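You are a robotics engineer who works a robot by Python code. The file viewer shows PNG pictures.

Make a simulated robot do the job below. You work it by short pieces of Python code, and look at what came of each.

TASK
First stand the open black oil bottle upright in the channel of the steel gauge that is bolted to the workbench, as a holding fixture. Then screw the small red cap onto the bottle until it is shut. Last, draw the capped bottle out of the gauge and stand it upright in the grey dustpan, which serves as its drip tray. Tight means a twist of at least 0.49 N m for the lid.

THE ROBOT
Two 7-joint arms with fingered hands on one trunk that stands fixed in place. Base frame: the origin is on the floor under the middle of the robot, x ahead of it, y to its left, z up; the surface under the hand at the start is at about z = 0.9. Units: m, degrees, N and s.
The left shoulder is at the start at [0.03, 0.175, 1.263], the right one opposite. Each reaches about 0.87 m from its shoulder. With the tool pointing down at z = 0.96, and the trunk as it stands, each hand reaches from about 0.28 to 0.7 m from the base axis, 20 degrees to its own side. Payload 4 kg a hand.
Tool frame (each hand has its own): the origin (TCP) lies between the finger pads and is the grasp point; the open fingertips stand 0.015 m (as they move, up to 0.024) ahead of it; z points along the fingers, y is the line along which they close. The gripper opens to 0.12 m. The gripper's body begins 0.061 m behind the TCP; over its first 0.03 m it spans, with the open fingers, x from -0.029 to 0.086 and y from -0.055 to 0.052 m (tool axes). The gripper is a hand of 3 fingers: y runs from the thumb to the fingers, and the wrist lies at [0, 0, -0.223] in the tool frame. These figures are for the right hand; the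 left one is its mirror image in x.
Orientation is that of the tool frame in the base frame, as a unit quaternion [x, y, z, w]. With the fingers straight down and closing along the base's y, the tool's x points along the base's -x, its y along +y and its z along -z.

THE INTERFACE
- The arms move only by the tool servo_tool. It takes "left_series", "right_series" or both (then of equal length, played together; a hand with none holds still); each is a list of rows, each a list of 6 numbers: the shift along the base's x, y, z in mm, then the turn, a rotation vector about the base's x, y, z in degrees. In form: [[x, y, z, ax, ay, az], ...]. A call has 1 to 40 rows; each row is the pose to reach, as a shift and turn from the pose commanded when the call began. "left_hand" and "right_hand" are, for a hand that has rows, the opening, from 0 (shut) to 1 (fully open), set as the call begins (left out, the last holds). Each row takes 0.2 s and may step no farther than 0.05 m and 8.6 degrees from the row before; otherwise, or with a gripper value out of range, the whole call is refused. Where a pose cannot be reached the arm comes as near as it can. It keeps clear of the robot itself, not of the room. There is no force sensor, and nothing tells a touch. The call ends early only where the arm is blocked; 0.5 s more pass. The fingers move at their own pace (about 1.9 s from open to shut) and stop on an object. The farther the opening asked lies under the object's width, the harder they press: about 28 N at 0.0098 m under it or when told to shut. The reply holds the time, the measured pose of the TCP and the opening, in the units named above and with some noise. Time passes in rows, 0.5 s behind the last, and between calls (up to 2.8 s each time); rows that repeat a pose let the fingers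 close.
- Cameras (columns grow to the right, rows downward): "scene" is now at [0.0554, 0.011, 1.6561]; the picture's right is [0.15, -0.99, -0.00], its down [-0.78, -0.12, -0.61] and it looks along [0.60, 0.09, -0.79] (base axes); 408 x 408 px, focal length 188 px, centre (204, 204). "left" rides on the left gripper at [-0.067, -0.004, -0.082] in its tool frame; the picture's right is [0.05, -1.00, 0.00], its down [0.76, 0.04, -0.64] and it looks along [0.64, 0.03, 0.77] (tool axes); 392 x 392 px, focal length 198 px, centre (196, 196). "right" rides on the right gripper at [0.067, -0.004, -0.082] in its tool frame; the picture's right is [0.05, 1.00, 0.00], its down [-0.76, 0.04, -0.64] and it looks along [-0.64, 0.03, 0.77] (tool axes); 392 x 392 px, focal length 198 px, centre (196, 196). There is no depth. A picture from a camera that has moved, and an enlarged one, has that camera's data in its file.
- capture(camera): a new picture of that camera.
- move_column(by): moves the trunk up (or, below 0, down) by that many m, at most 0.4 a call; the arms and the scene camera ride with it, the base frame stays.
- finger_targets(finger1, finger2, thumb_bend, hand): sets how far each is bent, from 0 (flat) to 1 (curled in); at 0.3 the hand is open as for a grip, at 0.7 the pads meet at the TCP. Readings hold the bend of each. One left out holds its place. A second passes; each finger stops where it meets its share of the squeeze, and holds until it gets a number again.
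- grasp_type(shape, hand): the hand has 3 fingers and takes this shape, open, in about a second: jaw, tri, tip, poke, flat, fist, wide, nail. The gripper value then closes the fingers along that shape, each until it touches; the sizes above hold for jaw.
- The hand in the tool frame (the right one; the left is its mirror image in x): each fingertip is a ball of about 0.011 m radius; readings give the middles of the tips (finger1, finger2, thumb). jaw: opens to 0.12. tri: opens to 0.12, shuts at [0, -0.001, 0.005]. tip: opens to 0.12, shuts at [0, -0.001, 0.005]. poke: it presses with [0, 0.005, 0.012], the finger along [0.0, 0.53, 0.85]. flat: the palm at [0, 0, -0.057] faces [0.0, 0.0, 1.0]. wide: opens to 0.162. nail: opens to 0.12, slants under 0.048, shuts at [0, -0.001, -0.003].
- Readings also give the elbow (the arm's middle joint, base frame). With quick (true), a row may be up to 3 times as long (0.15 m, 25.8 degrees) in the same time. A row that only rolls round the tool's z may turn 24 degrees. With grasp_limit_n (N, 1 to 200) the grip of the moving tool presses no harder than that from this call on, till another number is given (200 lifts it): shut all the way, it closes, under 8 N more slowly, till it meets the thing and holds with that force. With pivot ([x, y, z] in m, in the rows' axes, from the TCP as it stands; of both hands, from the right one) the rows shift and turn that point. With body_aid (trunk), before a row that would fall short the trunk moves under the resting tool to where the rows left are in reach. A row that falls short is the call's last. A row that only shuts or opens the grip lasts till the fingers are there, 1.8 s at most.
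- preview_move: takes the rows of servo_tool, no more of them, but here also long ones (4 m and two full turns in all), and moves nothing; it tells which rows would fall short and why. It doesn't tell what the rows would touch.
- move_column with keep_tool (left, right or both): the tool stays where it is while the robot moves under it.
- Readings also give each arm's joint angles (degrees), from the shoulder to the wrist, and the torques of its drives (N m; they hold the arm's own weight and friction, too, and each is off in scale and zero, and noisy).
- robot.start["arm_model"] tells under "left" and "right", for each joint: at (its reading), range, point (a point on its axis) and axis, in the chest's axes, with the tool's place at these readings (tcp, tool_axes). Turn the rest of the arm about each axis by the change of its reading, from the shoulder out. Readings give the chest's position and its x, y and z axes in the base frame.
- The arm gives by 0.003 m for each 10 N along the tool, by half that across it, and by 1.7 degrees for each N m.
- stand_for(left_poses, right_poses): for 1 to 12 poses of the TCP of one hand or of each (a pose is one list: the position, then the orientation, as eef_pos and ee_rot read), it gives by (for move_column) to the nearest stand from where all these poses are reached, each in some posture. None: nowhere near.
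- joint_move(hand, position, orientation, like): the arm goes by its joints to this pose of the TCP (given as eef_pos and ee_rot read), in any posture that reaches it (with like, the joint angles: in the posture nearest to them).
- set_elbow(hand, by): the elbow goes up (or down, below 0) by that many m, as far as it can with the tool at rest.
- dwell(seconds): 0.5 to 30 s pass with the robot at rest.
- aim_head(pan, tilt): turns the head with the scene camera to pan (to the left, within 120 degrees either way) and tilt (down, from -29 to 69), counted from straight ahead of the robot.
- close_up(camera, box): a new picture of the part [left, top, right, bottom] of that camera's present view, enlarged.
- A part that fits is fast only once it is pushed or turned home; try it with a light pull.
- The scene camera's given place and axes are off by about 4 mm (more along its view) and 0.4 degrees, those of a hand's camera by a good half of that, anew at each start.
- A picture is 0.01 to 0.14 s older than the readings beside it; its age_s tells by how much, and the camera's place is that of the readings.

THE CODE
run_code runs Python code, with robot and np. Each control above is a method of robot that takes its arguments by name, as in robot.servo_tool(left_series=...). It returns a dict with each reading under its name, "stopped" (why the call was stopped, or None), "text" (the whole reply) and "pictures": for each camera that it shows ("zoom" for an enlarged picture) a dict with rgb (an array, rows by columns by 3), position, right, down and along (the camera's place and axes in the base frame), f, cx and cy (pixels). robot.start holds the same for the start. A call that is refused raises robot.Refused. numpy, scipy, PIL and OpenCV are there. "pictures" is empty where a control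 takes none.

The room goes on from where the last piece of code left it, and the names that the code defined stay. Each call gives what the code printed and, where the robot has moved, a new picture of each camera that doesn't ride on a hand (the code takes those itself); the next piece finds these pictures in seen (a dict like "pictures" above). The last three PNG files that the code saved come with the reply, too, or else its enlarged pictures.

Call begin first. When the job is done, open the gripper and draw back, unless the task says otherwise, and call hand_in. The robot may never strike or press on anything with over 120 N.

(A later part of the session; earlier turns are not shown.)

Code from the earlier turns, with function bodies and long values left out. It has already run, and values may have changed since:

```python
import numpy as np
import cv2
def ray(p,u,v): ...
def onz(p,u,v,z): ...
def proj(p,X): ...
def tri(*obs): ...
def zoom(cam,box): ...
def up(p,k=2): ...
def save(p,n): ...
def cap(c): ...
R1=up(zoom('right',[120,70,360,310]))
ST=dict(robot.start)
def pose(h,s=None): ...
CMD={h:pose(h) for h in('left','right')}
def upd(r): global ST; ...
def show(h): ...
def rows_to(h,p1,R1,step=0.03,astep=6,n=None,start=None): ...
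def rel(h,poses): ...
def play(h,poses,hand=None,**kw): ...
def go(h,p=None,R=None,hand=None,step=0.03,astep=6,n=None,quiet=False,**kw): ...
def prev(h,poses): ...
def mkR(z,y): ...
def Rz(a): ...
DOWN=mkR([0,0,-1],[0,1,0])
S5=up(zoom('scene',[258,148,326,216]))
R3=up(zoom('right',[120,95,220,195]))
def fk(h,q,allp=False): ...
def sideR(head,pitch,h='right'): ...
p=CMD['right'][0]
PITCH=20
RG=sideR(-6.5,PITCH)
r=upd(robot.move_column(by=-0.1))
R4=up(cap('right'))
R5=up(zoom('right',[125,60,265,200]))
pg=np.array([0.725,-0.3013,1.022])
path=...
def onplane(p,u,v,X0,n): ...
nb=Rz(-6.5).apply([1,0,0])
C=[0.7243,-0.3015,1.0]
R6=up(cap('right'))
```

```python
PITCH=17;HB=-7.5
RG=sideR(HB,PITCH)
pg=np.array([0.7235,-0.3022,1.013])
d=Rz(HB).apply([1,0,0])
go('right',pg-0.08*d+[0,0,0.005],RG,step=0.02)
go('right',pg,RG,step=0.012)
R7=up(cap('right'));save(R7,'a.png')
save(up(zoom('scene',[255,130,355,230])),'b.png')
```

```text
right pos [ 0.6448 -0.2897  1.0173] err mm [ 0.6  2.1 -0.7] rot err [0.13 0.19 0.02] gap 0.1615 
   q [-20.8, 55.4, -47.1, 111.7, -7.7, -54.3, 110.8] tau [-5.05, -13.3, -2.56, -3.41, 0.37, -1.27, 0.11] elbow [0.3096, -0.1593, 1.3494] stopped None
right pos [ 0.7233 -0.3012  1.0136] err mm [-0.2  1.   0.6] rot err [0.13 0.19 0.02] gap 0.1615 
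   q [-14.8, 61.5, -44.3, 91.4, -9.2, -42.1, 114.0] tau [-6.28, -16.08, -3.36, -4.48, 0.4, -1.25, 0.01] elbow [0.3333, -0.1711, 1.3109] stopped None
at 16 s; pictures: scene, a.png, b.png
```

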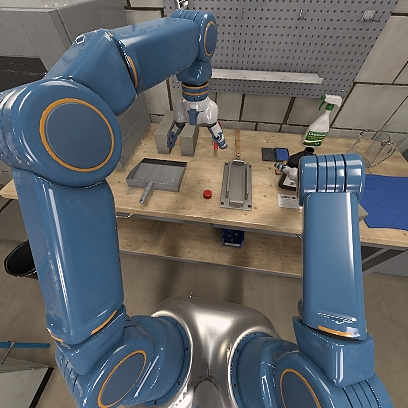

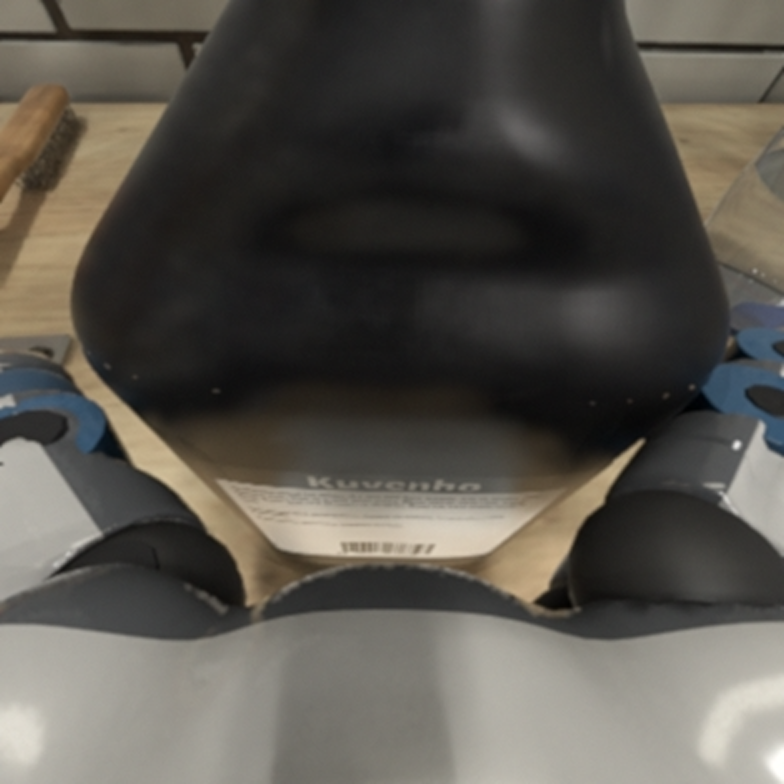

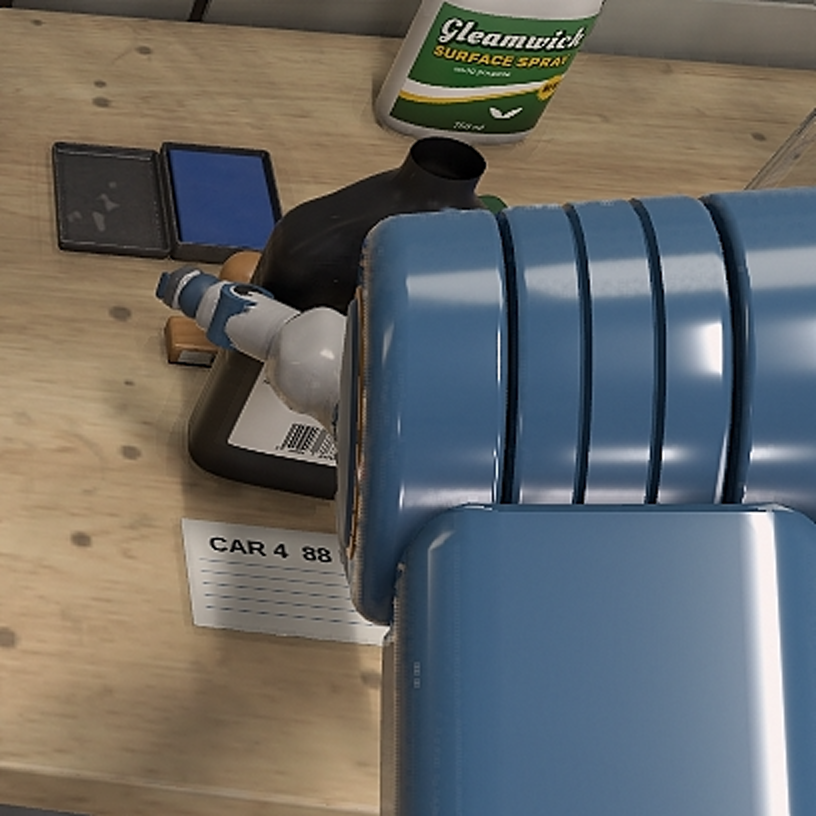

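```python
def hold(h,hand=None,n=3,**kw):
    r=play(h,[CMD[h]]*n,hand,**kw);print(h,'gap',ST[h+'_finger_gap'],'tips',ST[h+'_fingertips'],'bend',ST[h+'_bend']);return r
Sa=up(zoom('scene',[255,130,355,230]))
hold('right',0.85)
hold('right',0.0,n=8,grasp_limit_n=8)
show('right')
R7=up(cap('right'));save(R7,'a.png')
Sb=up(zoom('scene',[255,130,355,230]));save(Sb,'b.png')
```

```text
right gap 0.1552 tips [[0.0148, 0.0832, -0.0042], [-0.0146, 0.0814, -0.0022], [-0.0003, -0.0847, -0.007]] bend [0.0, 0.0, 0.05]
right gap 0.1552 tips [[0.0148, 0.0832, -0.0042], [-0.0146, 0.0814, -0.0022], [-0.0003, -0.0847, -0.007]] bend [0.0, 0.0, 0.05]
right pos [ 0.7231 -0.3011  1.0132] err mm [-0.4  1.1  0.2] rot err [ 0.19  0.19 -0.07] gap 0.1552 
   q [-14.8, 61.6, -44.3, 91.4, -9.1, -42.2, 113.9] tau [-7.03, -15.13, -2.22, -5.08, 0.09, -1.33, 0.01] elbow [0.3316, -0.169, 1.3067] stopped None
at 29 s; pictures: scene, a.png, b.png
```

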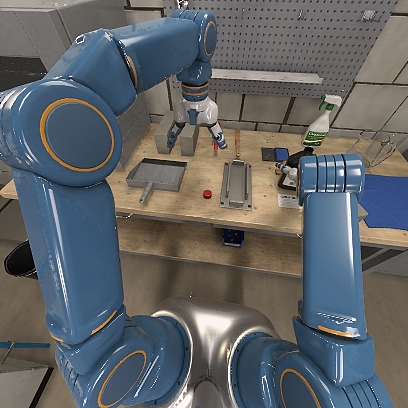

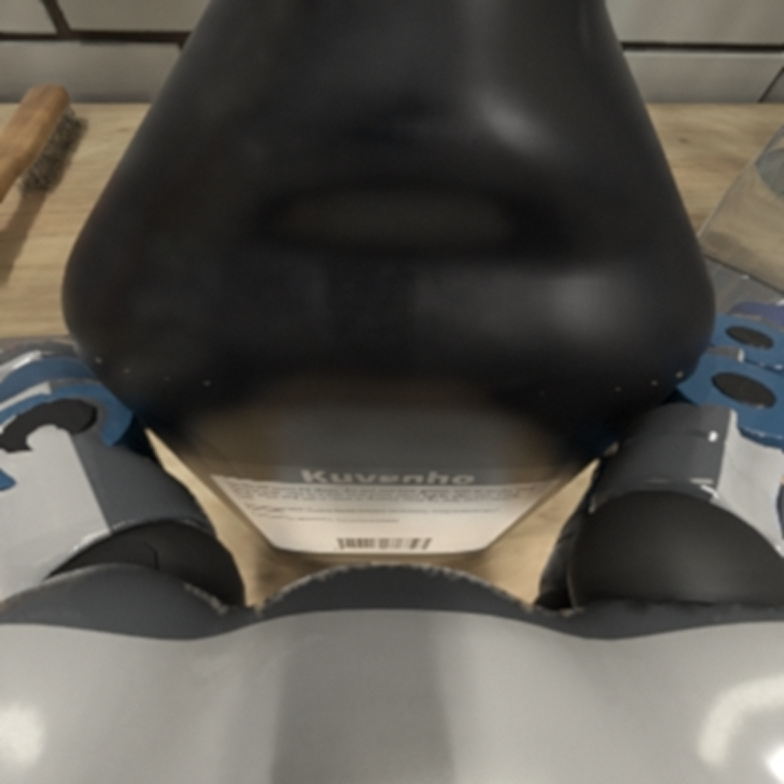

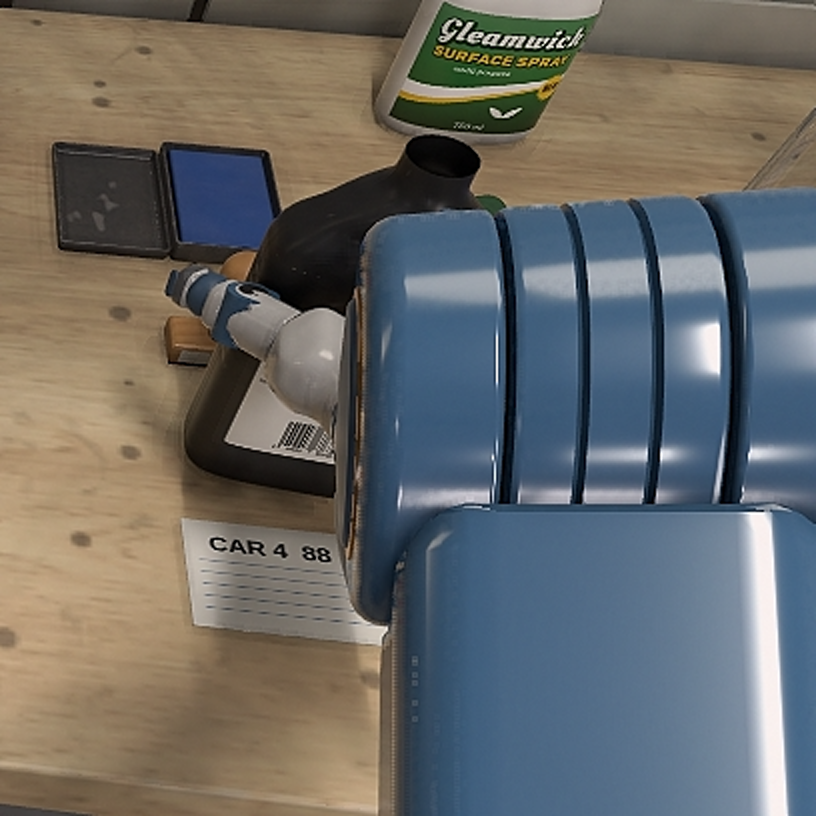

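```python
p,R=pose('right')
def tool_pt(img,u,v,x,h='right'):
    p,R=pose(h)
    X=onplane(img,u,v,p+R.apply([x,0,0]),R.apply([1,0,0]));return R.inv().apply(X-p)
for n,a,x in [('f1 mid joint',(745,388),0.028),('f1 dist joint',(748,335),0.026),('f1 mid joint inner',(676,385),0.028),('thumb joint',(50,425),0.014),('thumb inner',(133,425),0.014),('thumb dist',(40,375),0.012)]:
    print(n,tool_pt(R7,*a,x).round(4))
# bottle outline at shoulder level from the top view
for z in (1.036,):
    for a in [(124,400),(128,350),(150,318),(130,460),(150,500),(185,523),(610,440),(605,410),(605,500),(590,540),(560,565)]:
        X=onz(R3,*a,z);print(a,(Rz(7.5).apply(X-np.array([0.7245,-0.3025,z]))[:2]).round(4))
for a in [(250,130),(290,119),(350,122),(420,133),(500,148),(560,163),(595,185)]:
    X=onz(R3,*a,0.905);print(a,(Rz(7.5).apply(X-np.array([0.7245,-0.3025,0]))[:2]).round(4))
```

```text
f1 mid joint [ 0.028   0.0566 -0.0308]
f1 dist joint [ 0.026   0.0735 -0.0096]
f1 mid joint inner [ 0.028   0.0448 -0.0308]
thumb joint [ 0.014  -0.0621 -0.032 ]
thumb inner [ 0.014  -0.0481 -0.0312]
thumb dist [ 0.012  -0.0754 -0.0159]
(124, 400) [ 0.0047 -0.0592]
(128, 350) [-0.0086 -0.0581]
(150, 318) [-0.0176 -0.0529]
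(130, 460) [ 0.021  -0.0578]
(150, 500) [ 0.0317 -0.0529]
(185, 523) [ 0.0369 -0.0439]
(610, 440) [-0.0064  0.0598]
(605, 410) [-0.0141  0.0571]
(605, 500) [0.0104 0.0618]
(590, 540) [0.0227 0.0601]
(560, 565) [0.0316 0.0537]
(250, 130) [-0.0206 -0.0516]
(290, 119) [-0.0259 -0.04  ]
(350, 122) [-0.0283 -0.0224]
(420, 133) [-0.029  -0.0015]
(500, 148) [-0.0291  0.0227]
(560, 163) [-0.028   0.0413]
(595, 185) [-0.0235  0.0529]
at 29 s; pictures: none, as the robot has not moved
```

```python
hold('right',1.0,n=4,grasp_limit_n=200)
go('right',pg-0.11*d+[0,0,0.03],RG,step=0.02)
print('stamp knob',tri((S5,237,365),(R3,515,575)),'base',onz(S5,145,483,0.9),onz(S5,205,487,0.9))
ims=[]
for o in (1.0,0.52,0.3):
    hold('left',o,n=5)
    ims.append(zoom('scene',[160,85,240,165])['rgb'])
save(np.hstack(ims),'a.png')
hold('left',1.0,n=3)
```

```text
right gap 0.1619 tips [[0.0152, 0.091, -0.0098], [-0.0151, 0.0888, -0.0073], [0.0001, -0.0923, -0.0133]] bend [0.0, 0.0, 0.0]
right pos [ 0.6138 -0.2877  1.0455] err mm [-0.6  0.1  2.5] rot err [ 0.1   0.2  -0.14] gap 0.1619 
   q [-24.5, 49.3, -49.2, 119.4, -9.1, -55.6, 109.1] tau [-4.32, -11.1, -2.52, -3.77, 0.31, -1.06, 0.07] elbow [0.2856, -0.1606, 1.3792] stopped None
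stamp knob (array([ 0.8157125 , -0.26887207,  0.95523219]), [0.0021475958718601635, 0.0021475958718601158]) base [ 0.79002192 -0.24406619  0.9       ] [ 0.79148918 -0.27078362  0.9       ]
left gap 0.1198 tips [[-0.0157, 0.0709, 0.0046], [0.0155, 0.0714, 0.0047], [0.0005, -0.0715, 0.0036]] bend [0.3, 0.3, 0.3]
left gap 0.0624 tips [[-0.0154, 0.0418, 0.0054], [0.0153, 0.0417, 0.0047], [-0.0002, -0.0434, 0.0034]] bend [0.49, 0.49, 0.5]
left gap 0.0356 tips [[-0.0152, 0.0294, 0.0049], [0.0153, 0.0288, 0.0044], [-0.0001, -0.0294, 0.0035]] bend [0.58, 0.58, 0.58]
left gap 0.12 tips [[-0.0149, 0.0694, 0.0053], [0.015, 0.0699, 0.005], [0.0005, -0.0712, 0.0033]] bend [0.3, 0.3, 0.3]
at 42 s; pictures: scene, a.png
```

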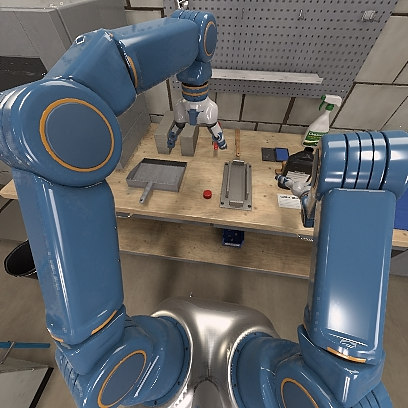

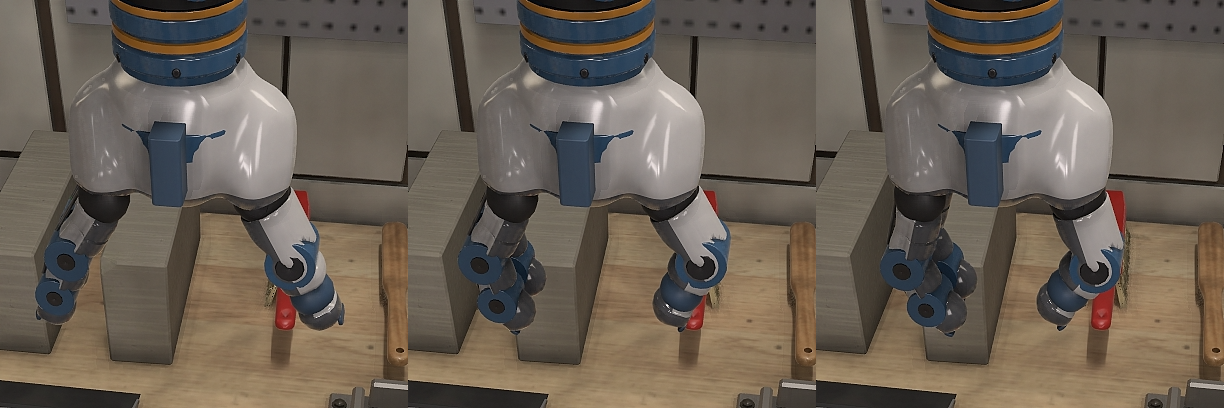

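```python
upd(robot.grasp_type(shape='jaw',hand='right'))
print('mouth now', onz(up(zoom('scene',[255,130,355,230])),0,0,1.107)*0)
R8=up(cap('right'));save(R8,'a.png')
def hand_spheres(side='right'):
    S=[]
    def seg(a,b,r):
        for t in np.linspace(0,1,5): S.append(list(np.array(a)*(1-t)+np.array(b)*t)+[r])
    for x in (-0.015,0.015):
        seg([x,0.04,-0.065],[x,0.062,-0.033],0.014);seg([x,0.062,-0.033],[x,0.071,0.005],0.012)
    seg([0,-0.036,-0.062],[0,-0.052,-0.028],0.014);seg([0,-0.052,-0.028],[0,-0.072,0.003],0.012)
    for x in (-0.015,0.015): seg([x,-0.035,-0.072],[x,0.035,-0.072],0.015)
    s=1 if side=='right' else -1
    for y in (-0.012,0.008): seg([s*0.03,y,-0.08],[s*0.072,y,-0.076],0.015)
    return np.array(S)
def bottle_pts(c,yaw,z0=0.9):
    # yaw: heading of the long axis
    prof=[(0,.0595,.031),(.136,.0595,.031),(.15,.057,.030),(.168,.047,.027),(.18,.034,.023),(.194,.0175,.0175),(.207,.0167,.0167)]
    P=[];t=np.linspace(0,2*np.pi,80)
    for z in np.arange(0,0.2071,0.004):
        a=np.interp(z,[p[0] for p in prof],[p[1] for p in prof]);b=np.interp(z,[p[0] for p in prof],[p[2] for p in prof]);n=4 if z<0.17 else 2
        P.append(np.c_[a*np.sign(np.cos(t))*abs(np.cos(t))**(2/n),b*np.sign(np.sin(t))*abs(np.sin(t))**(2/n),np.full(80,z)])
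    return Rz(yaw).apply(np.vstack(P))+[c[0],c[1],z0]
from scipy.spatial import cKDTree
def clear(poses,pts,side='right'):
    T=cKDTree(pts);S=hand_spheres(side);out=[]
    for p,R in poses:
        dd,_=T.query(R.apply(S[:,:3])+p);dd=dd-S[:,3];i=dd.argmin();out.append((round(float(dd[i]),4),S[i,:3].round(3).tolist()))
    return out
BC=np.array([0.7250,-0.3005]);BP=bottle_pts(BC,-97.5)
TH=-69;RC=sideR(TH,17);dz=Rz(TH).apply([1,0,0]);dy=Rz(TH).apply([0,-1,0])
pc=np.array([*BC,1.005])-0.02*dz-0.006*dy
way=[(np.array([0.61,-0.22,1.06]),sideR(-30,17)),(pc-0.10*dz+[0,0,0.03],RC),(pc-0.05*dz+[0,0,0.005],RC),(pc,RC)]
s=CMD['right'];PP=[]
for w in way: PP+=rows_to('right',*w,step=0.02,astep=5,start=s);s=w
for c in clear(PP,BP): print(c)
prev('right',way)
```

```text
mouth now [ 0. -0.  0.]
(0.0733, [0.015, 0.071, 0.005])
(0.0778, [0.0, -0.072, 0.003])
(0.0824, [0.0, -0.072, 0.003])
(0.088, [0.0, -0.072, 0.003])
(0.0945, [0.0, -0.072, 0.003])
(0.0867, [0.0, -0.072, 0.003])
(0.0801, [0.0, -0.072, 0.003])
(0.075, [0.0, -0.072, 0.003])
(0.0714, [0.0, -0.072, 0.003])
(0.0693, [0.0, -0.072, 0.003])
(0.0686, [0.0, -0.072, 0.003])
(0.0688, [0.0, -0.072, 0.003])
(0.0689, [0.0, -0.072, 0.003])
(0.055, [0.0, -0.072, 0.003])
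(0.042, [0.0, -0.072, 0.003])
(0.0307, [0.0, -0.072, 0.003])
(0.0214, [0.0, -0.067, -0.005])
(0.0115, [0.0, -0.052, -0.028])
(0.0009, [0.0, -0.052, -0.028])
every row is in reach
right fingertips at the last pose, as now bent (base frame): [[0.658, -0.313, 1.02], [0.656, -0.305, 0.992], [0.792, -0.255, 1.006]]
at 43 s; pictures: scene, a.png
```

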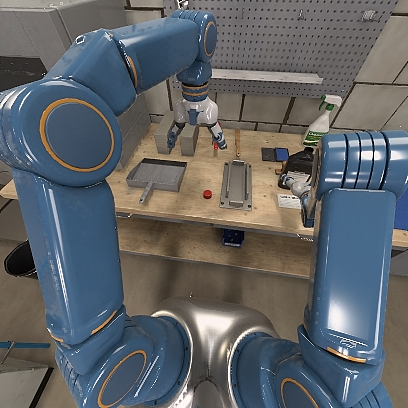

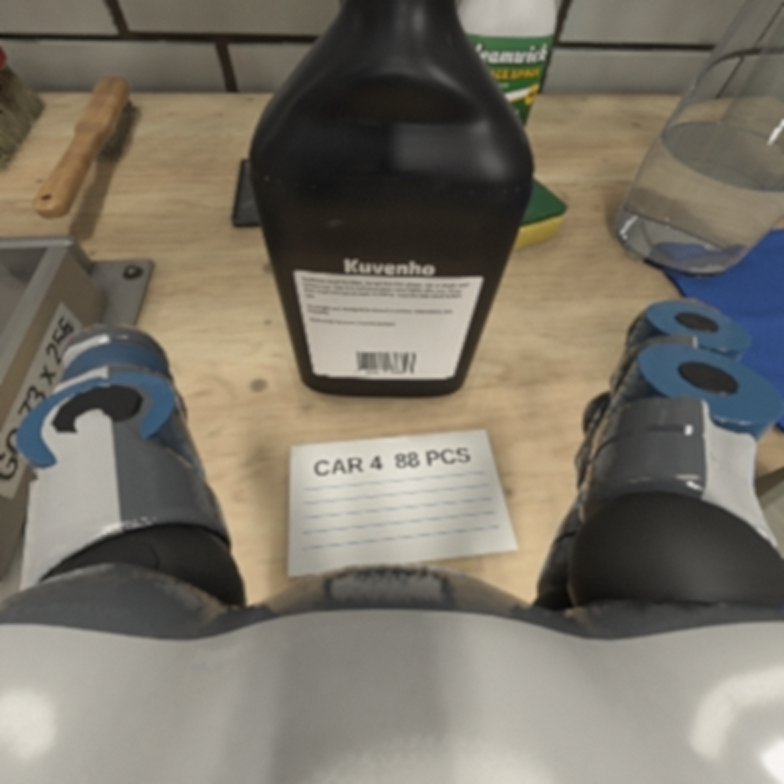

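```python
pc=np.array([*BC,1.007])-0.02*dz-0.012*dy
way=[(np.array([0.61,-0.22,1.06]),sideR(-30,17)),(pc-0.10*dz+[0,0,0.03],RC),(pc-0.06*dz+[0,0,0.005],RC)]
def path(h,way,step=0.02,astep=5):
    s=CMD[h];PP=[]
    for w in way: PP+=rows_to(h,np.array(w[0],float),w[1],step=step,astep=astep,start=s);s=PP[-1]
    return PP
print(clear([(pc,RC)],BP))
play('right',path('right',way));show('right')
R9=up(cap('right'));save(R9,'a.png')
def draw(img,pts,col=(255,0,0),r=1):
    im=img['rgb'].copy() if isinstance(img,dict) else img
    return im
def overlay(img,pts,col=(0,255,0),r=1,im=None):
    im=img['rgb'].copy() if im is None else im
    for X in pts:
        if (np.array(X)-img['position'])@img['along']>0.01:
            u,v=proj(img,X);cv2.circle(im,(int(round(u)),int(round(v))),r,col,-1)
    return im
save(overlay(R9,BP[::3][np.isin(np.round((BP[::3,2]-0.9)/0.004).astype(int),[0,34,42,51])]),'b.png')
```

```text
[(0.0062, [0.0, -0.052, -0.028])]
right pos [ 0.7077 -0.2242  1.0126] err mm [ 0.2 -2.7  0.6] rot err [ 0.28  0.18 -0.01] gap 0.1194 
   q [-23.7, 87.1, -40.8, 41.1, 123.6, -68.5, 23.2] tau [-6.82, -19.42, -3.79, -4.77, -0.99, -0.44, 0.11] elbow [0.3449, -0.0661, 1.1913] stopped None
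at 46 s; pictures: scene, a.png, b.png
```

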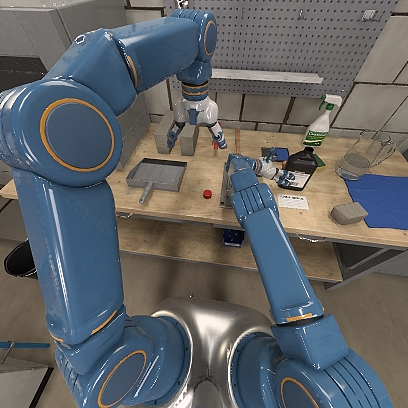

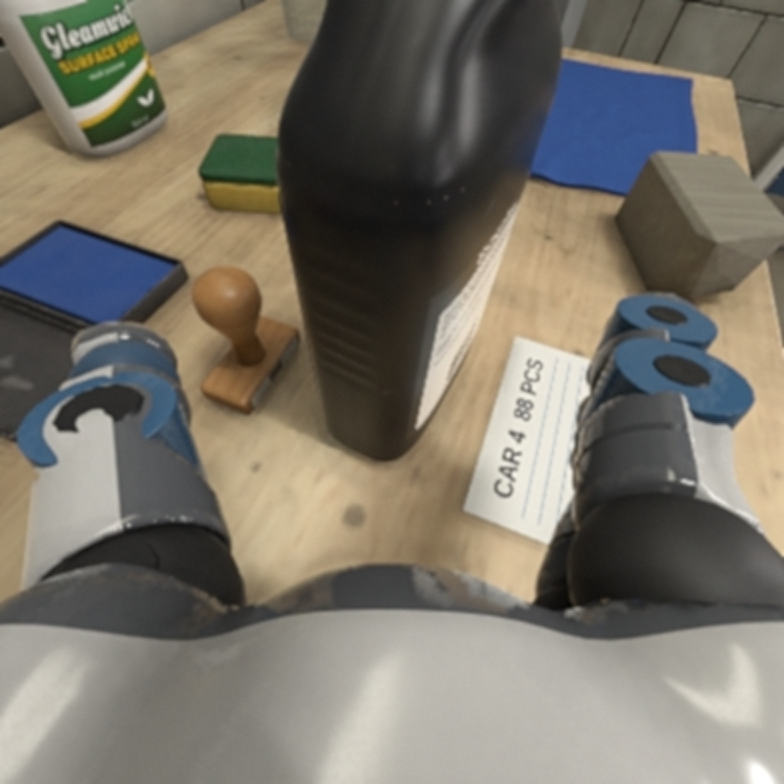

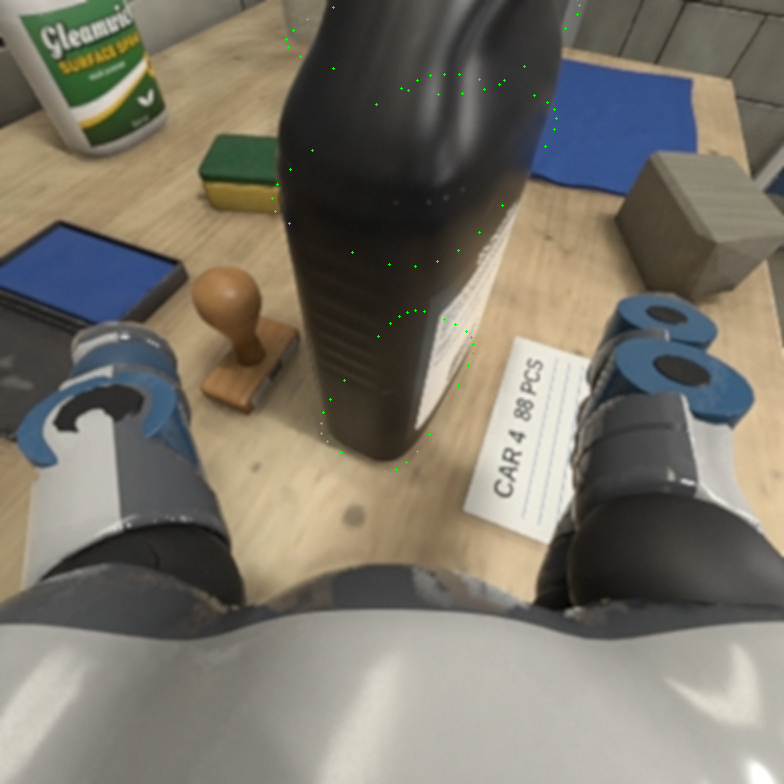

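```python
pc=np.array([*BC,1.007])-0.018*dz-0.011*dy
go('right',pc,RC,step=0.01)
hold('right',0.0,n=6,grasp_limit_n=8)
show('right')
R9=up(cap('right'));save(R9,'a.png')
Sb=up(zoom('scene',[245,125,335,215]));save(Sb,'b.png')
```

```text
right pos [ 0.7296 -0.2806  1.0076] err mm [ 0.8 -0.8  0.6] rot err [0.26 0.27 0.12] gap 0.1193 
   q [-15.1, 88.9, -40.0, 31.4, 121.9, -66.4, 18.3] tau [-6.93, -19.36, -3.35, -5.17, -1.02, -0.33, 0.08] elbow [0.3593, -0.1065, 1.1644] stopped None
right gap 0.0621 tips [[0.0155, 0.0499, 0.0051], [-0.0147, 0.0463, 0.0044], [-0.0003, -0.0358, 0.0029]] bend [0.44, 0.47, 0.54]
right pos [ 0.7295 -0.2806  1.0076] err mm [ 0.7 -0.8  0.6] rot err [ 0.28  0.18 -0.01] gap 0.0621 
   q [-15.0, 88.9, -40.0, 31.2, 121.9, -66.6, 18.2] tau [-6.78, -19.36, -3.26, -5.26, -1.02, -0.51, 0.02] elbow [0.3595, -0.1099, 1.1632] stopped None
at 52 s; pictures: scene, a.png, b.png
```

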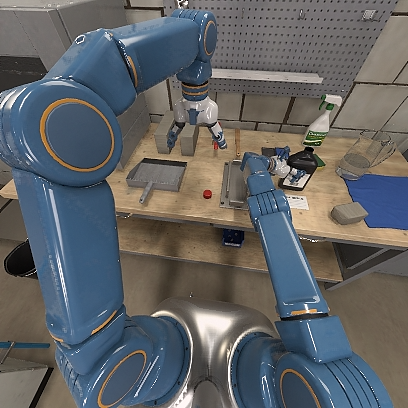

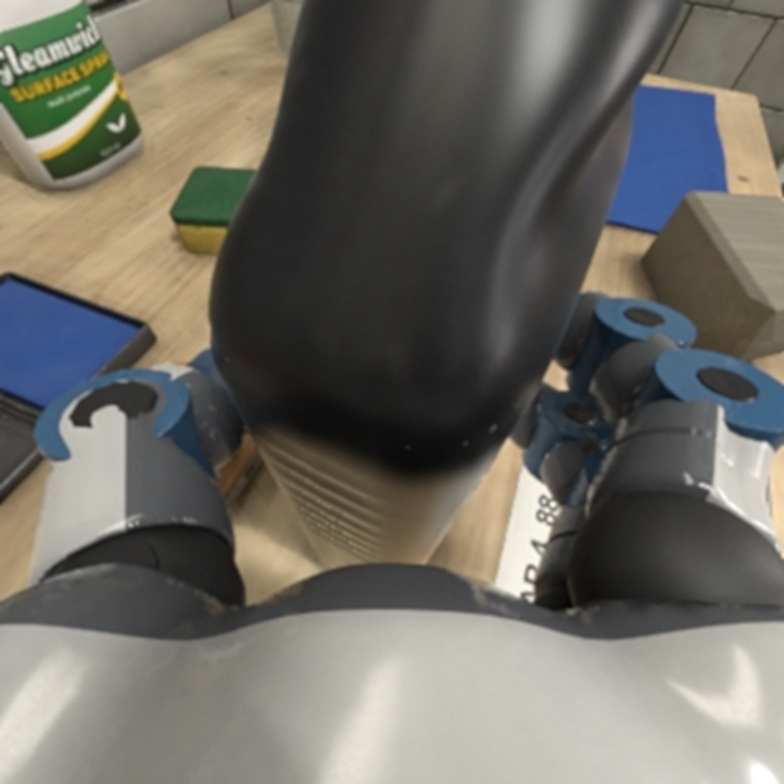

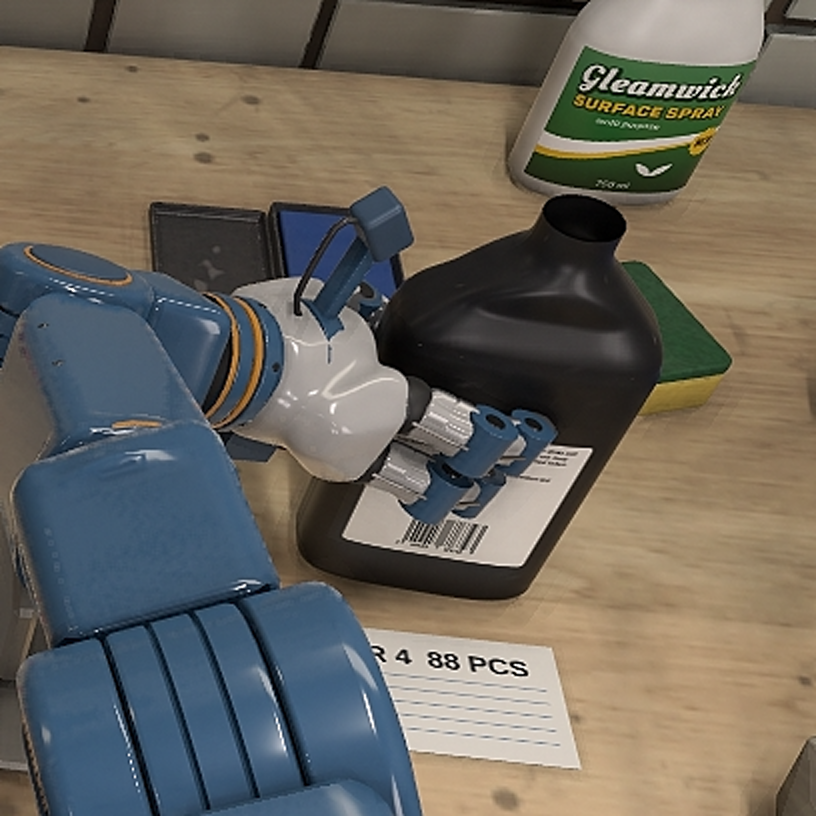

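```python
hold('right',0.0,n=4,grasp_limit_n=18)
def about(h,c,ang,astep=2.5,dzz=0):
    p0,R0=CMD[h];c=np.array([c[0],c[1],0]);n=int(np.ceil(abs(ang)/astep))
    return [(c+Rz(ang*t).apply(p0-c)+[0,0,dzz*t],Rz(ang*t)*R0) for t in np.linspace(0,1,n+1)[1:]]
play('right',about('right',BC,15));show('right');print(ST['right_fingertips'])
R9=up(cap('right'));save(R9,'a.png')
Sb=up(zoom('scene',[245,125,335,215]));save(Sb,'b.png')
```

```text
right gap 0.0608 tips [[0.0144, 0.0492, 0.005], [-0.0155, 0.0447, 0.0049], [-0.0003, -0.0353, 0.0037]] bend [0.44, 0.47, 0.54]
right pos [ 0.7239 -0.279   1.0076] err mm [0.6 0.5 0.6] rot err [ 0.07  0.12 -0.  ] gap 0.0594 
   q [-27.6, 81.0, -51.3, 65.0, 111.3, -40.0, 37.4] tau [-6.39, -18.48, -5.71, -4.99, -0.74, -1.1, -0.02] elbow [0.3414, -0.0645, 1.2332] stopped None
[[0.0148, 0.0479, 0.0063], [-0.0158, 0.0447, 0.0053], [0.0005, -0.034, 0.0018]]
at 55 s; pictures: scene, a.png, b.png
```

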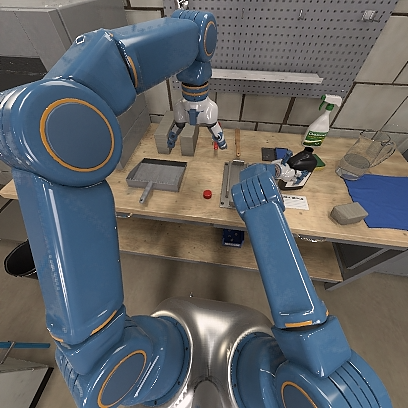

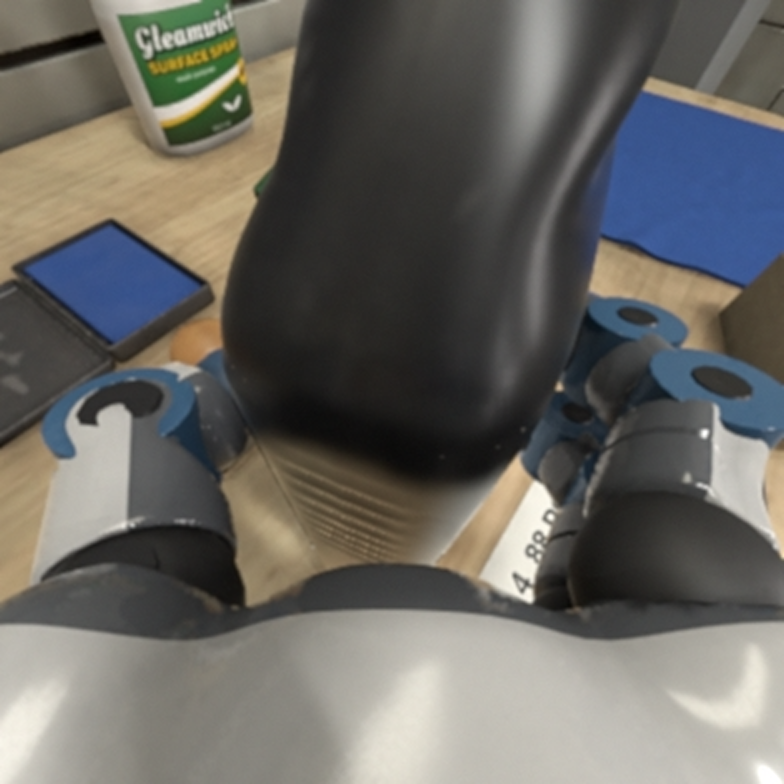

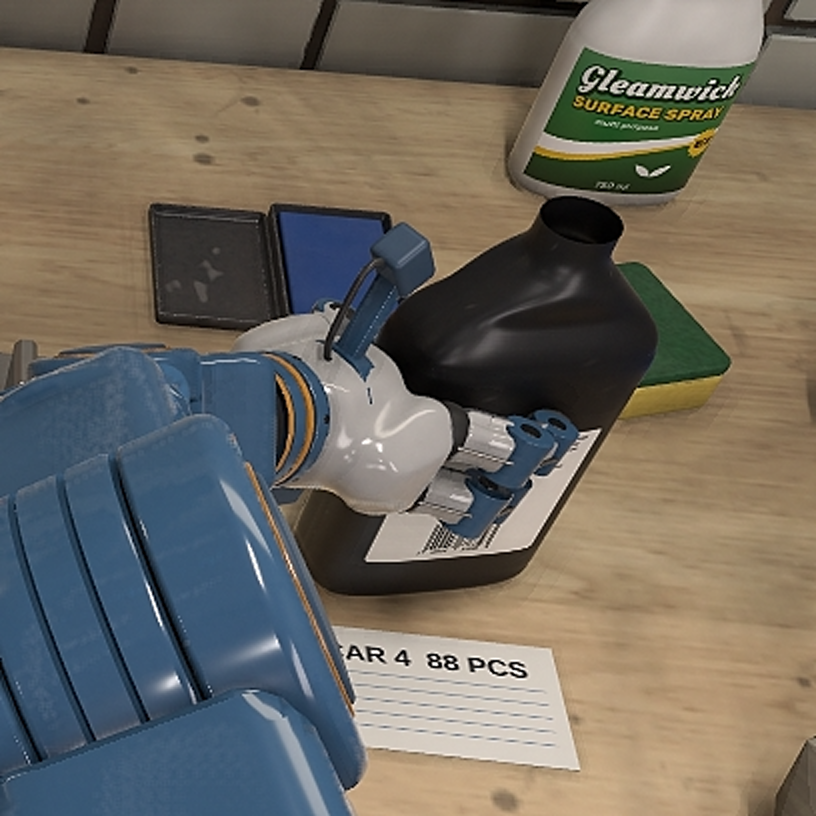

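```python
play('right',about('right',BC,20));show('right');print(ST['right_fingertips'])
hold('right',1.0,n=6,grasp_limit_n=200)
Sb=up(zoom('scene',[245,125,335,215]));save(Sb,'b.png')
p,R=CMD['right']
dzz=Rz(-52).apply([1,0,0])
go('right',p-0.06*dzz+[0,0,0.01],R,step=0.012)
go('right',np.array([*BC,1.10])-0.13*Rz(-57).apply([1,0,0]),sideR(-57,17),step=0.02)
R10=up(cap('right'));save(R10,'a.png')
```

```text
right pos [ 0.715  -0.2816  1.0098] err mm [-1.2 -0.3  2.8] rot err [-0.02  0.37 -0.24] gap 0.0578 
   q [-35.2, 81.7, -64.8, 86.1, 52.9, -20.7, 97.1] tau [-6.97, -16.2, -7.5, -4.47, 0.04, -1.72, -0.01] elbow [0.3193, -0.0301, 1.2522] stopped None
[[0.0148, 0.0479, 0.0063], [-0.0154, 0.044, 0.0053], [0.0, -0.0328, 0.0035]]
right gap 0.1194 tips [[0.0149, 0.0703, 0.0056], [-0.0153, 0.0712, 0.0048], [-0.0003, -0.0713, 0.0029]] bend [0.3, 0.3, 0.3]
right pos [ 0.6778 -0.2338  1.0201] err mm [-1.5  0.2  3.1] rot err [ 0.    0.36 -0.09] gap 0.1191 
   q [-45.0, 81.1, -64.9, 95.9, 56.7, -22.3, 96.9] tau [-5.08, -14.29, -7.39, -2.82, 0.21, -1.16, 0.0] elbow [0.2877, 0.0101, 1.2667] stopped None
right pos [ 0.6525 -0.1913  1.102 ] err mm [-1.7  0.2  2. ] rot err [0.3  0.14 0.09] gap 0.1191 
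   q [-47.9, 71.2, -54.4, 81.6, 120.8, -47.1, 31.7] tau [-5.49, -14.76, -5.91, -4.17, -0.74, -0.6, 0.07] elbow [0.2648, 0.0014, 1.3185] stopped None
at 63 s; pictures: scene, b.png, a.png
```

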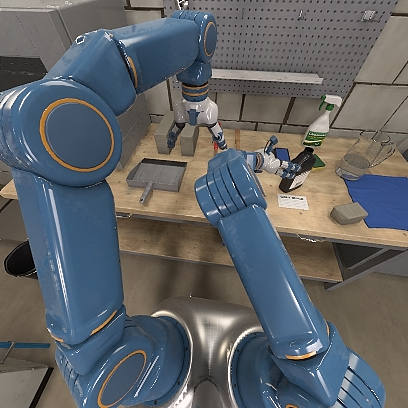

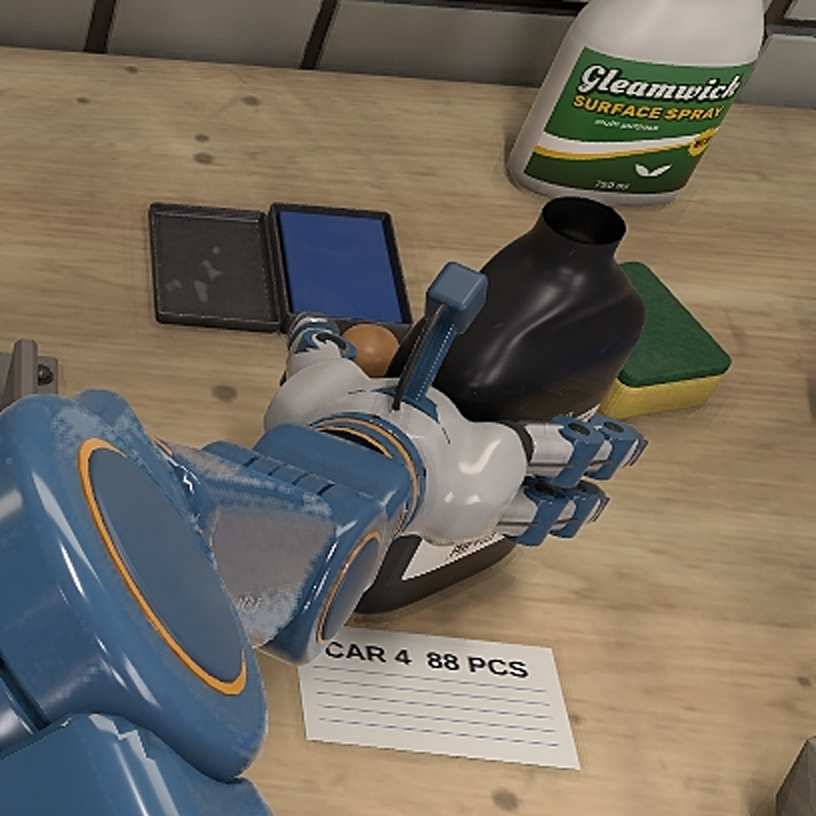

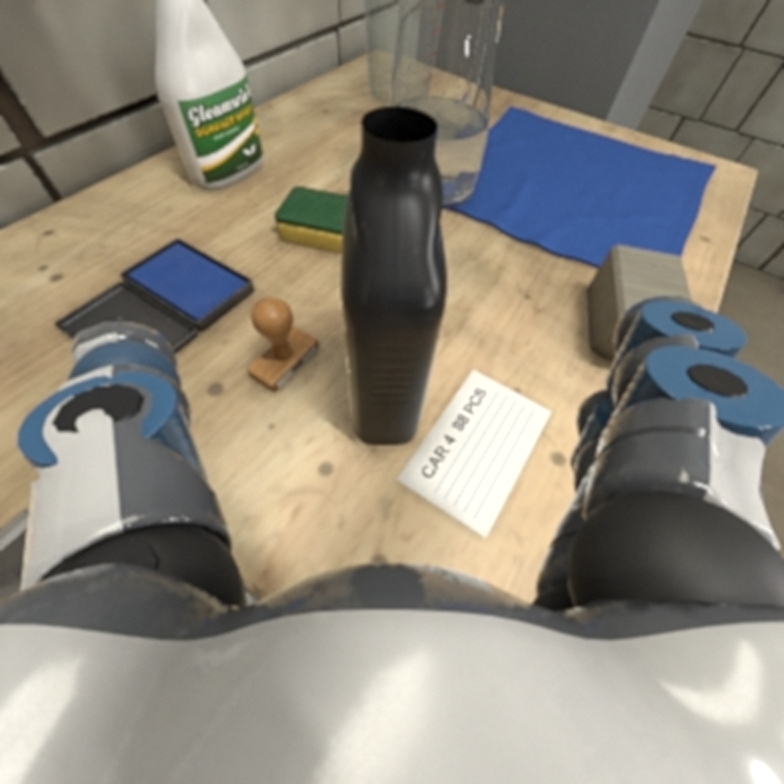

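```python
R11=up(zoom('right',[105,45,290,230]));
m=onz(R10,400,124,1.1073);print('mouth',m)
b=onz(R10,386,443,0.9);print('base end',b, np.degrees(np.arctan2(*(m-b)[[1,0]])),np.linalg.norm((m-b)[:2]))
BP=bottle_pts(m,-57)
lv=np.round((BP[:,2]-0.9)/0.004).astype(int)
save(overlay(R11,BP[np.isin(lv,[0,34,51])]),'a.png');save(R11,'b.png')
```

```text
mouth [ 0.7254206  -0.30238436  1.1073    ]
base end [ 0.69257718 -0.25860292  0.9       ] -53.12395271000976 0.05473120615967809
at 63 s; pictures: a.png, b.png
```

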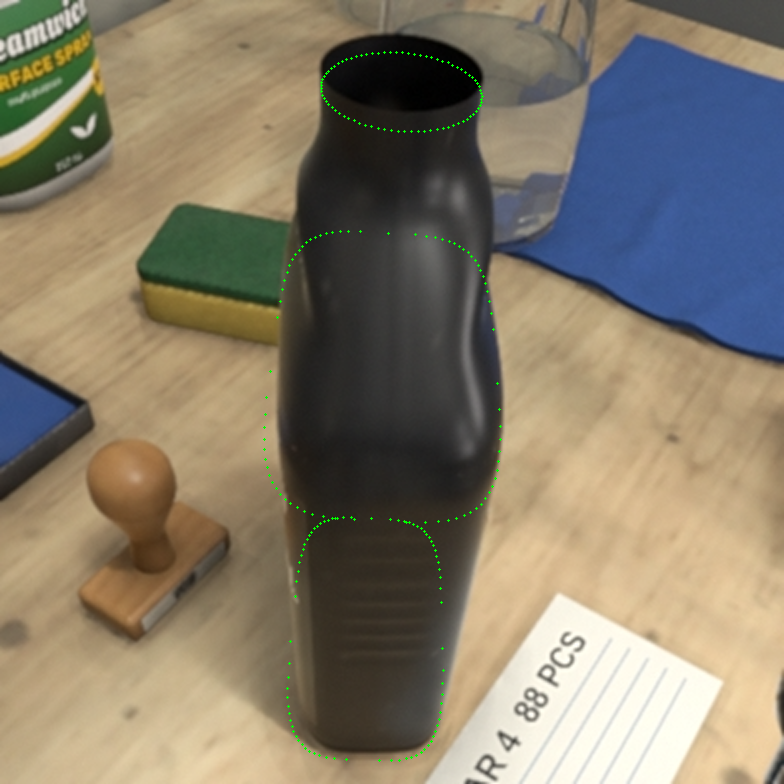

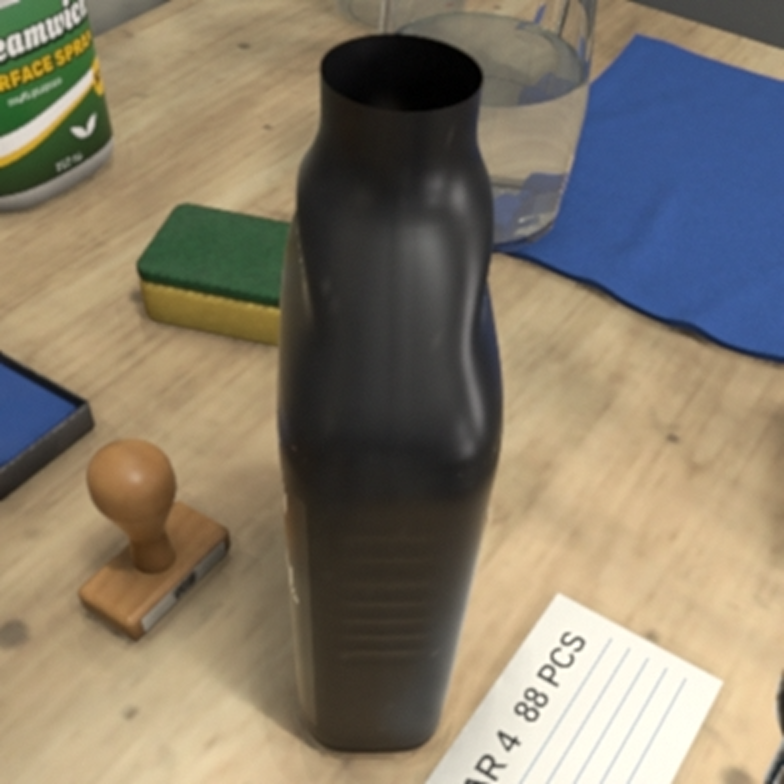

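```python
BC=np.array([0.7254,-0.3024]);TH=-54.5;PITCH=11
RC=sideR(TH,PITCH);dz=Rz(TH).apply([1,0,0])
pc=np.array([*BC,1.012])-0.013*dz
BP=bottle_pts(BC,TH)
print(clear([(pc,RC)],BP))
play('right',path('right',[(pc-0.09*dz+[0,0,0.01],RC)]));
play('right',path('right',[(pc,RC)],step=0.012));show('right')
hold('right',0.0,n=6,grasp_limit_n=8)
hold('right',0.0,n=5,grasp_limit_n=200)
show('right')
R12=up(cap('right'));save(R12,'a.png')
Sb=up(zoom('scene',[245,125,335,215]));save(Sb,'b.png')
```

```text
[(0.0053, [0.0, -0.044, -0.045])]
right pos [ 0.7164 -0.2901  1.0141] err mm [-1.5  1.7  2.1] rot err [ 0.22  0.14 -0.34] gap 0.119 
   q [-30.7, 86.9, -61.2, 66.9, 115.0, -37.7, 42.5] tau [-5.58, -17.35, -6.3, -3.5, -0.52, -0.92, -0.01] elbow [0.3328, -0.0434, 1.2132] stopped None
right gap 0.0536 tips [[0.0148, 0.0381, 0.0046], [-0.0149, 0.0382, 0.0051], [0.0006, -0.0384, 0.0033]] bend [0.52, 0.52, 0.53]
right gap 0.0513 tips [[0.0151, 0.037, 0.004], [-0.0143, 0.0379, 0.0046], [0.0014, -0.0373, 0.0023]] bend [0.53, 0.53, 0.53]
right pos [ 0.7175 -0.2919  1.0132] err mm [-0.4 -0.1  1.2] rot err [ 0.22  0.14 -0.34] gap 0.0513 
   q [-30.5, 86.9, -61.2, 66.6, 115.0, -37.7, 42.3] tau [-7.49, -17.37, -5.95, -4.04, -0.6, -0.72, 0.06] elbow [0.3327, -0.0408, 1.2131] stopped None
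at 72 s; pictures: scene, a.png, b.png
```

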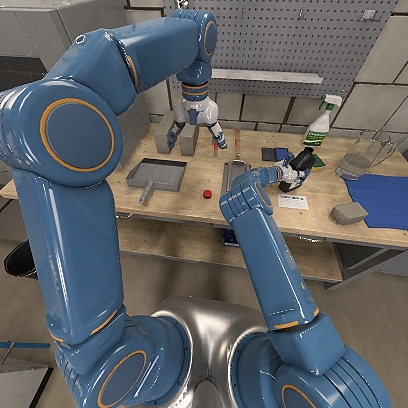

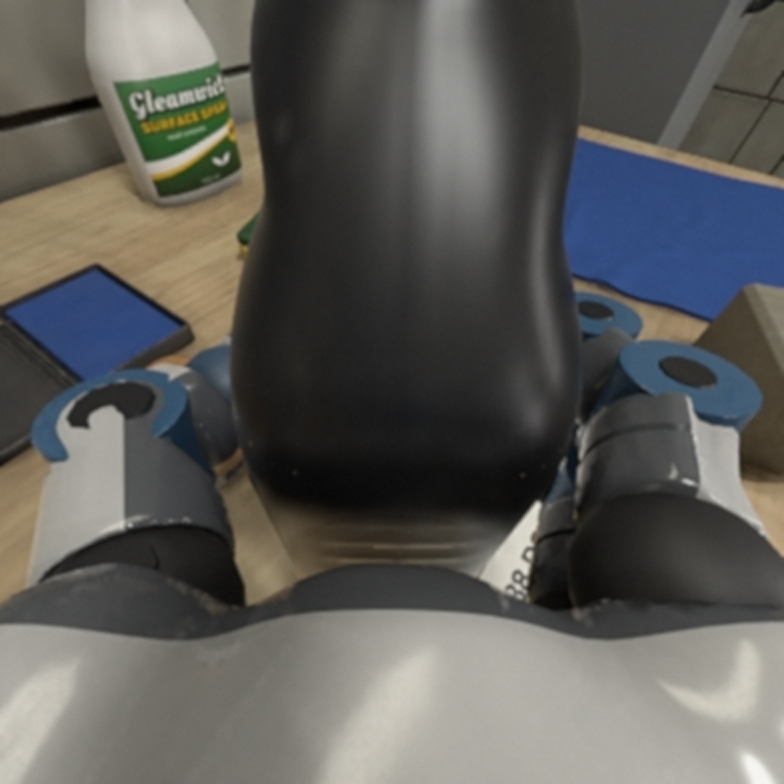

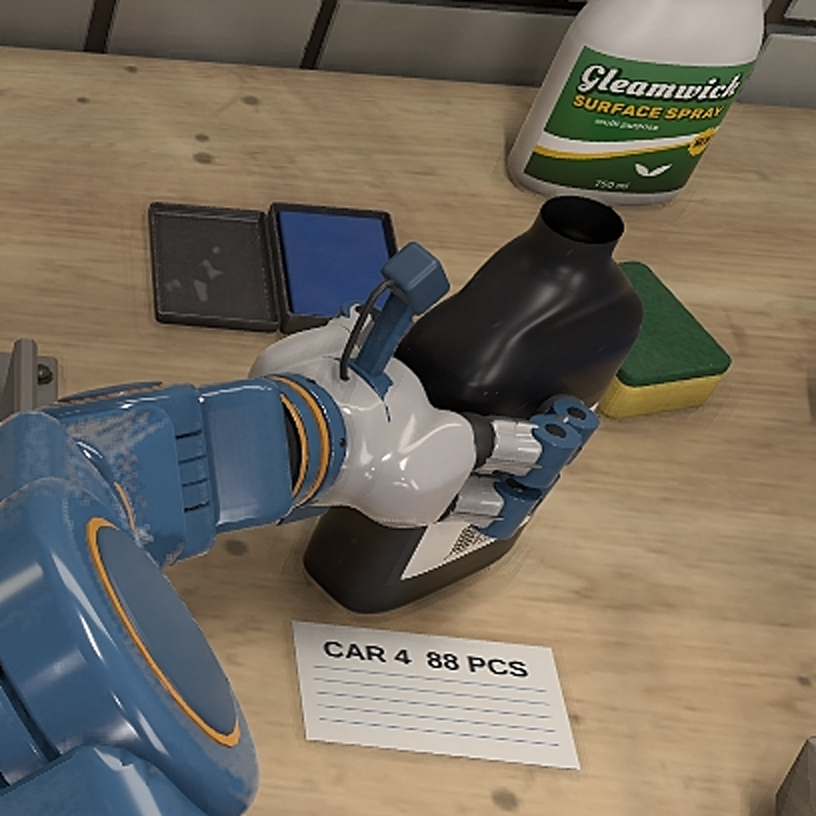

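```python
go('right',pc+[0,0,0.015],RC,step=0.005)
hold('right',n=4)
R13=up(cap('right'))
save(np.hstack([R12['rgb'],R13['rgb']]),'a.png')
Sb=up(zoom('scene',[245,125,335,215]));save(Sb,'b.png')
GY=-0.0525;GX=0.645
pa=np.array([GX-0.013,GY,1.012+0.085])
prev('right',[(pc+[0,0,0.085],RC),(np.array([0.68,-0.22,1.097]),sideR(-20,PITCH)),(np.array([0.66,-0.15,1.097]),sideR(0,PITCH)),(pa,sideR(0,PITCH)),(pa-[0,0,0.08],sideR(0,PITCH)),(pa-[0.09,0,0.06],sideR(0,PITCH))])
```

```text
right pos [ 0.7177 -0.2911  1.028 ] err mm [-0.2  0.7  1. ] rot err [ 0.44  0.38 -0.26] gap 0.0516 
   q [-31.3, 84.8, -60.9, 67.7, 114.6, -37.6, 41.0] tau [-8.22, -21.12, -9.94, -5.81, -1.39, -2.21, 0.09] elbow [0.331, -0.0414, 1.2249] stopped None
right gap 0.0516 tips [[0.014, 0.0367, 0.0048], [-0.017, 0.0361, 0.0051], [0.0014, -0.0373, 0.0023]] bend [0.53, 0.53, 0.53]
every row is in reach
right fingertips at the last pose, as now bent (base frame): [[0.549, -0.089, 1.052], [0.543, -0.088, 1.021], [0.545, -0.015, 1.038]]
at 75 s; pictures: scene, a.png, b.png
```

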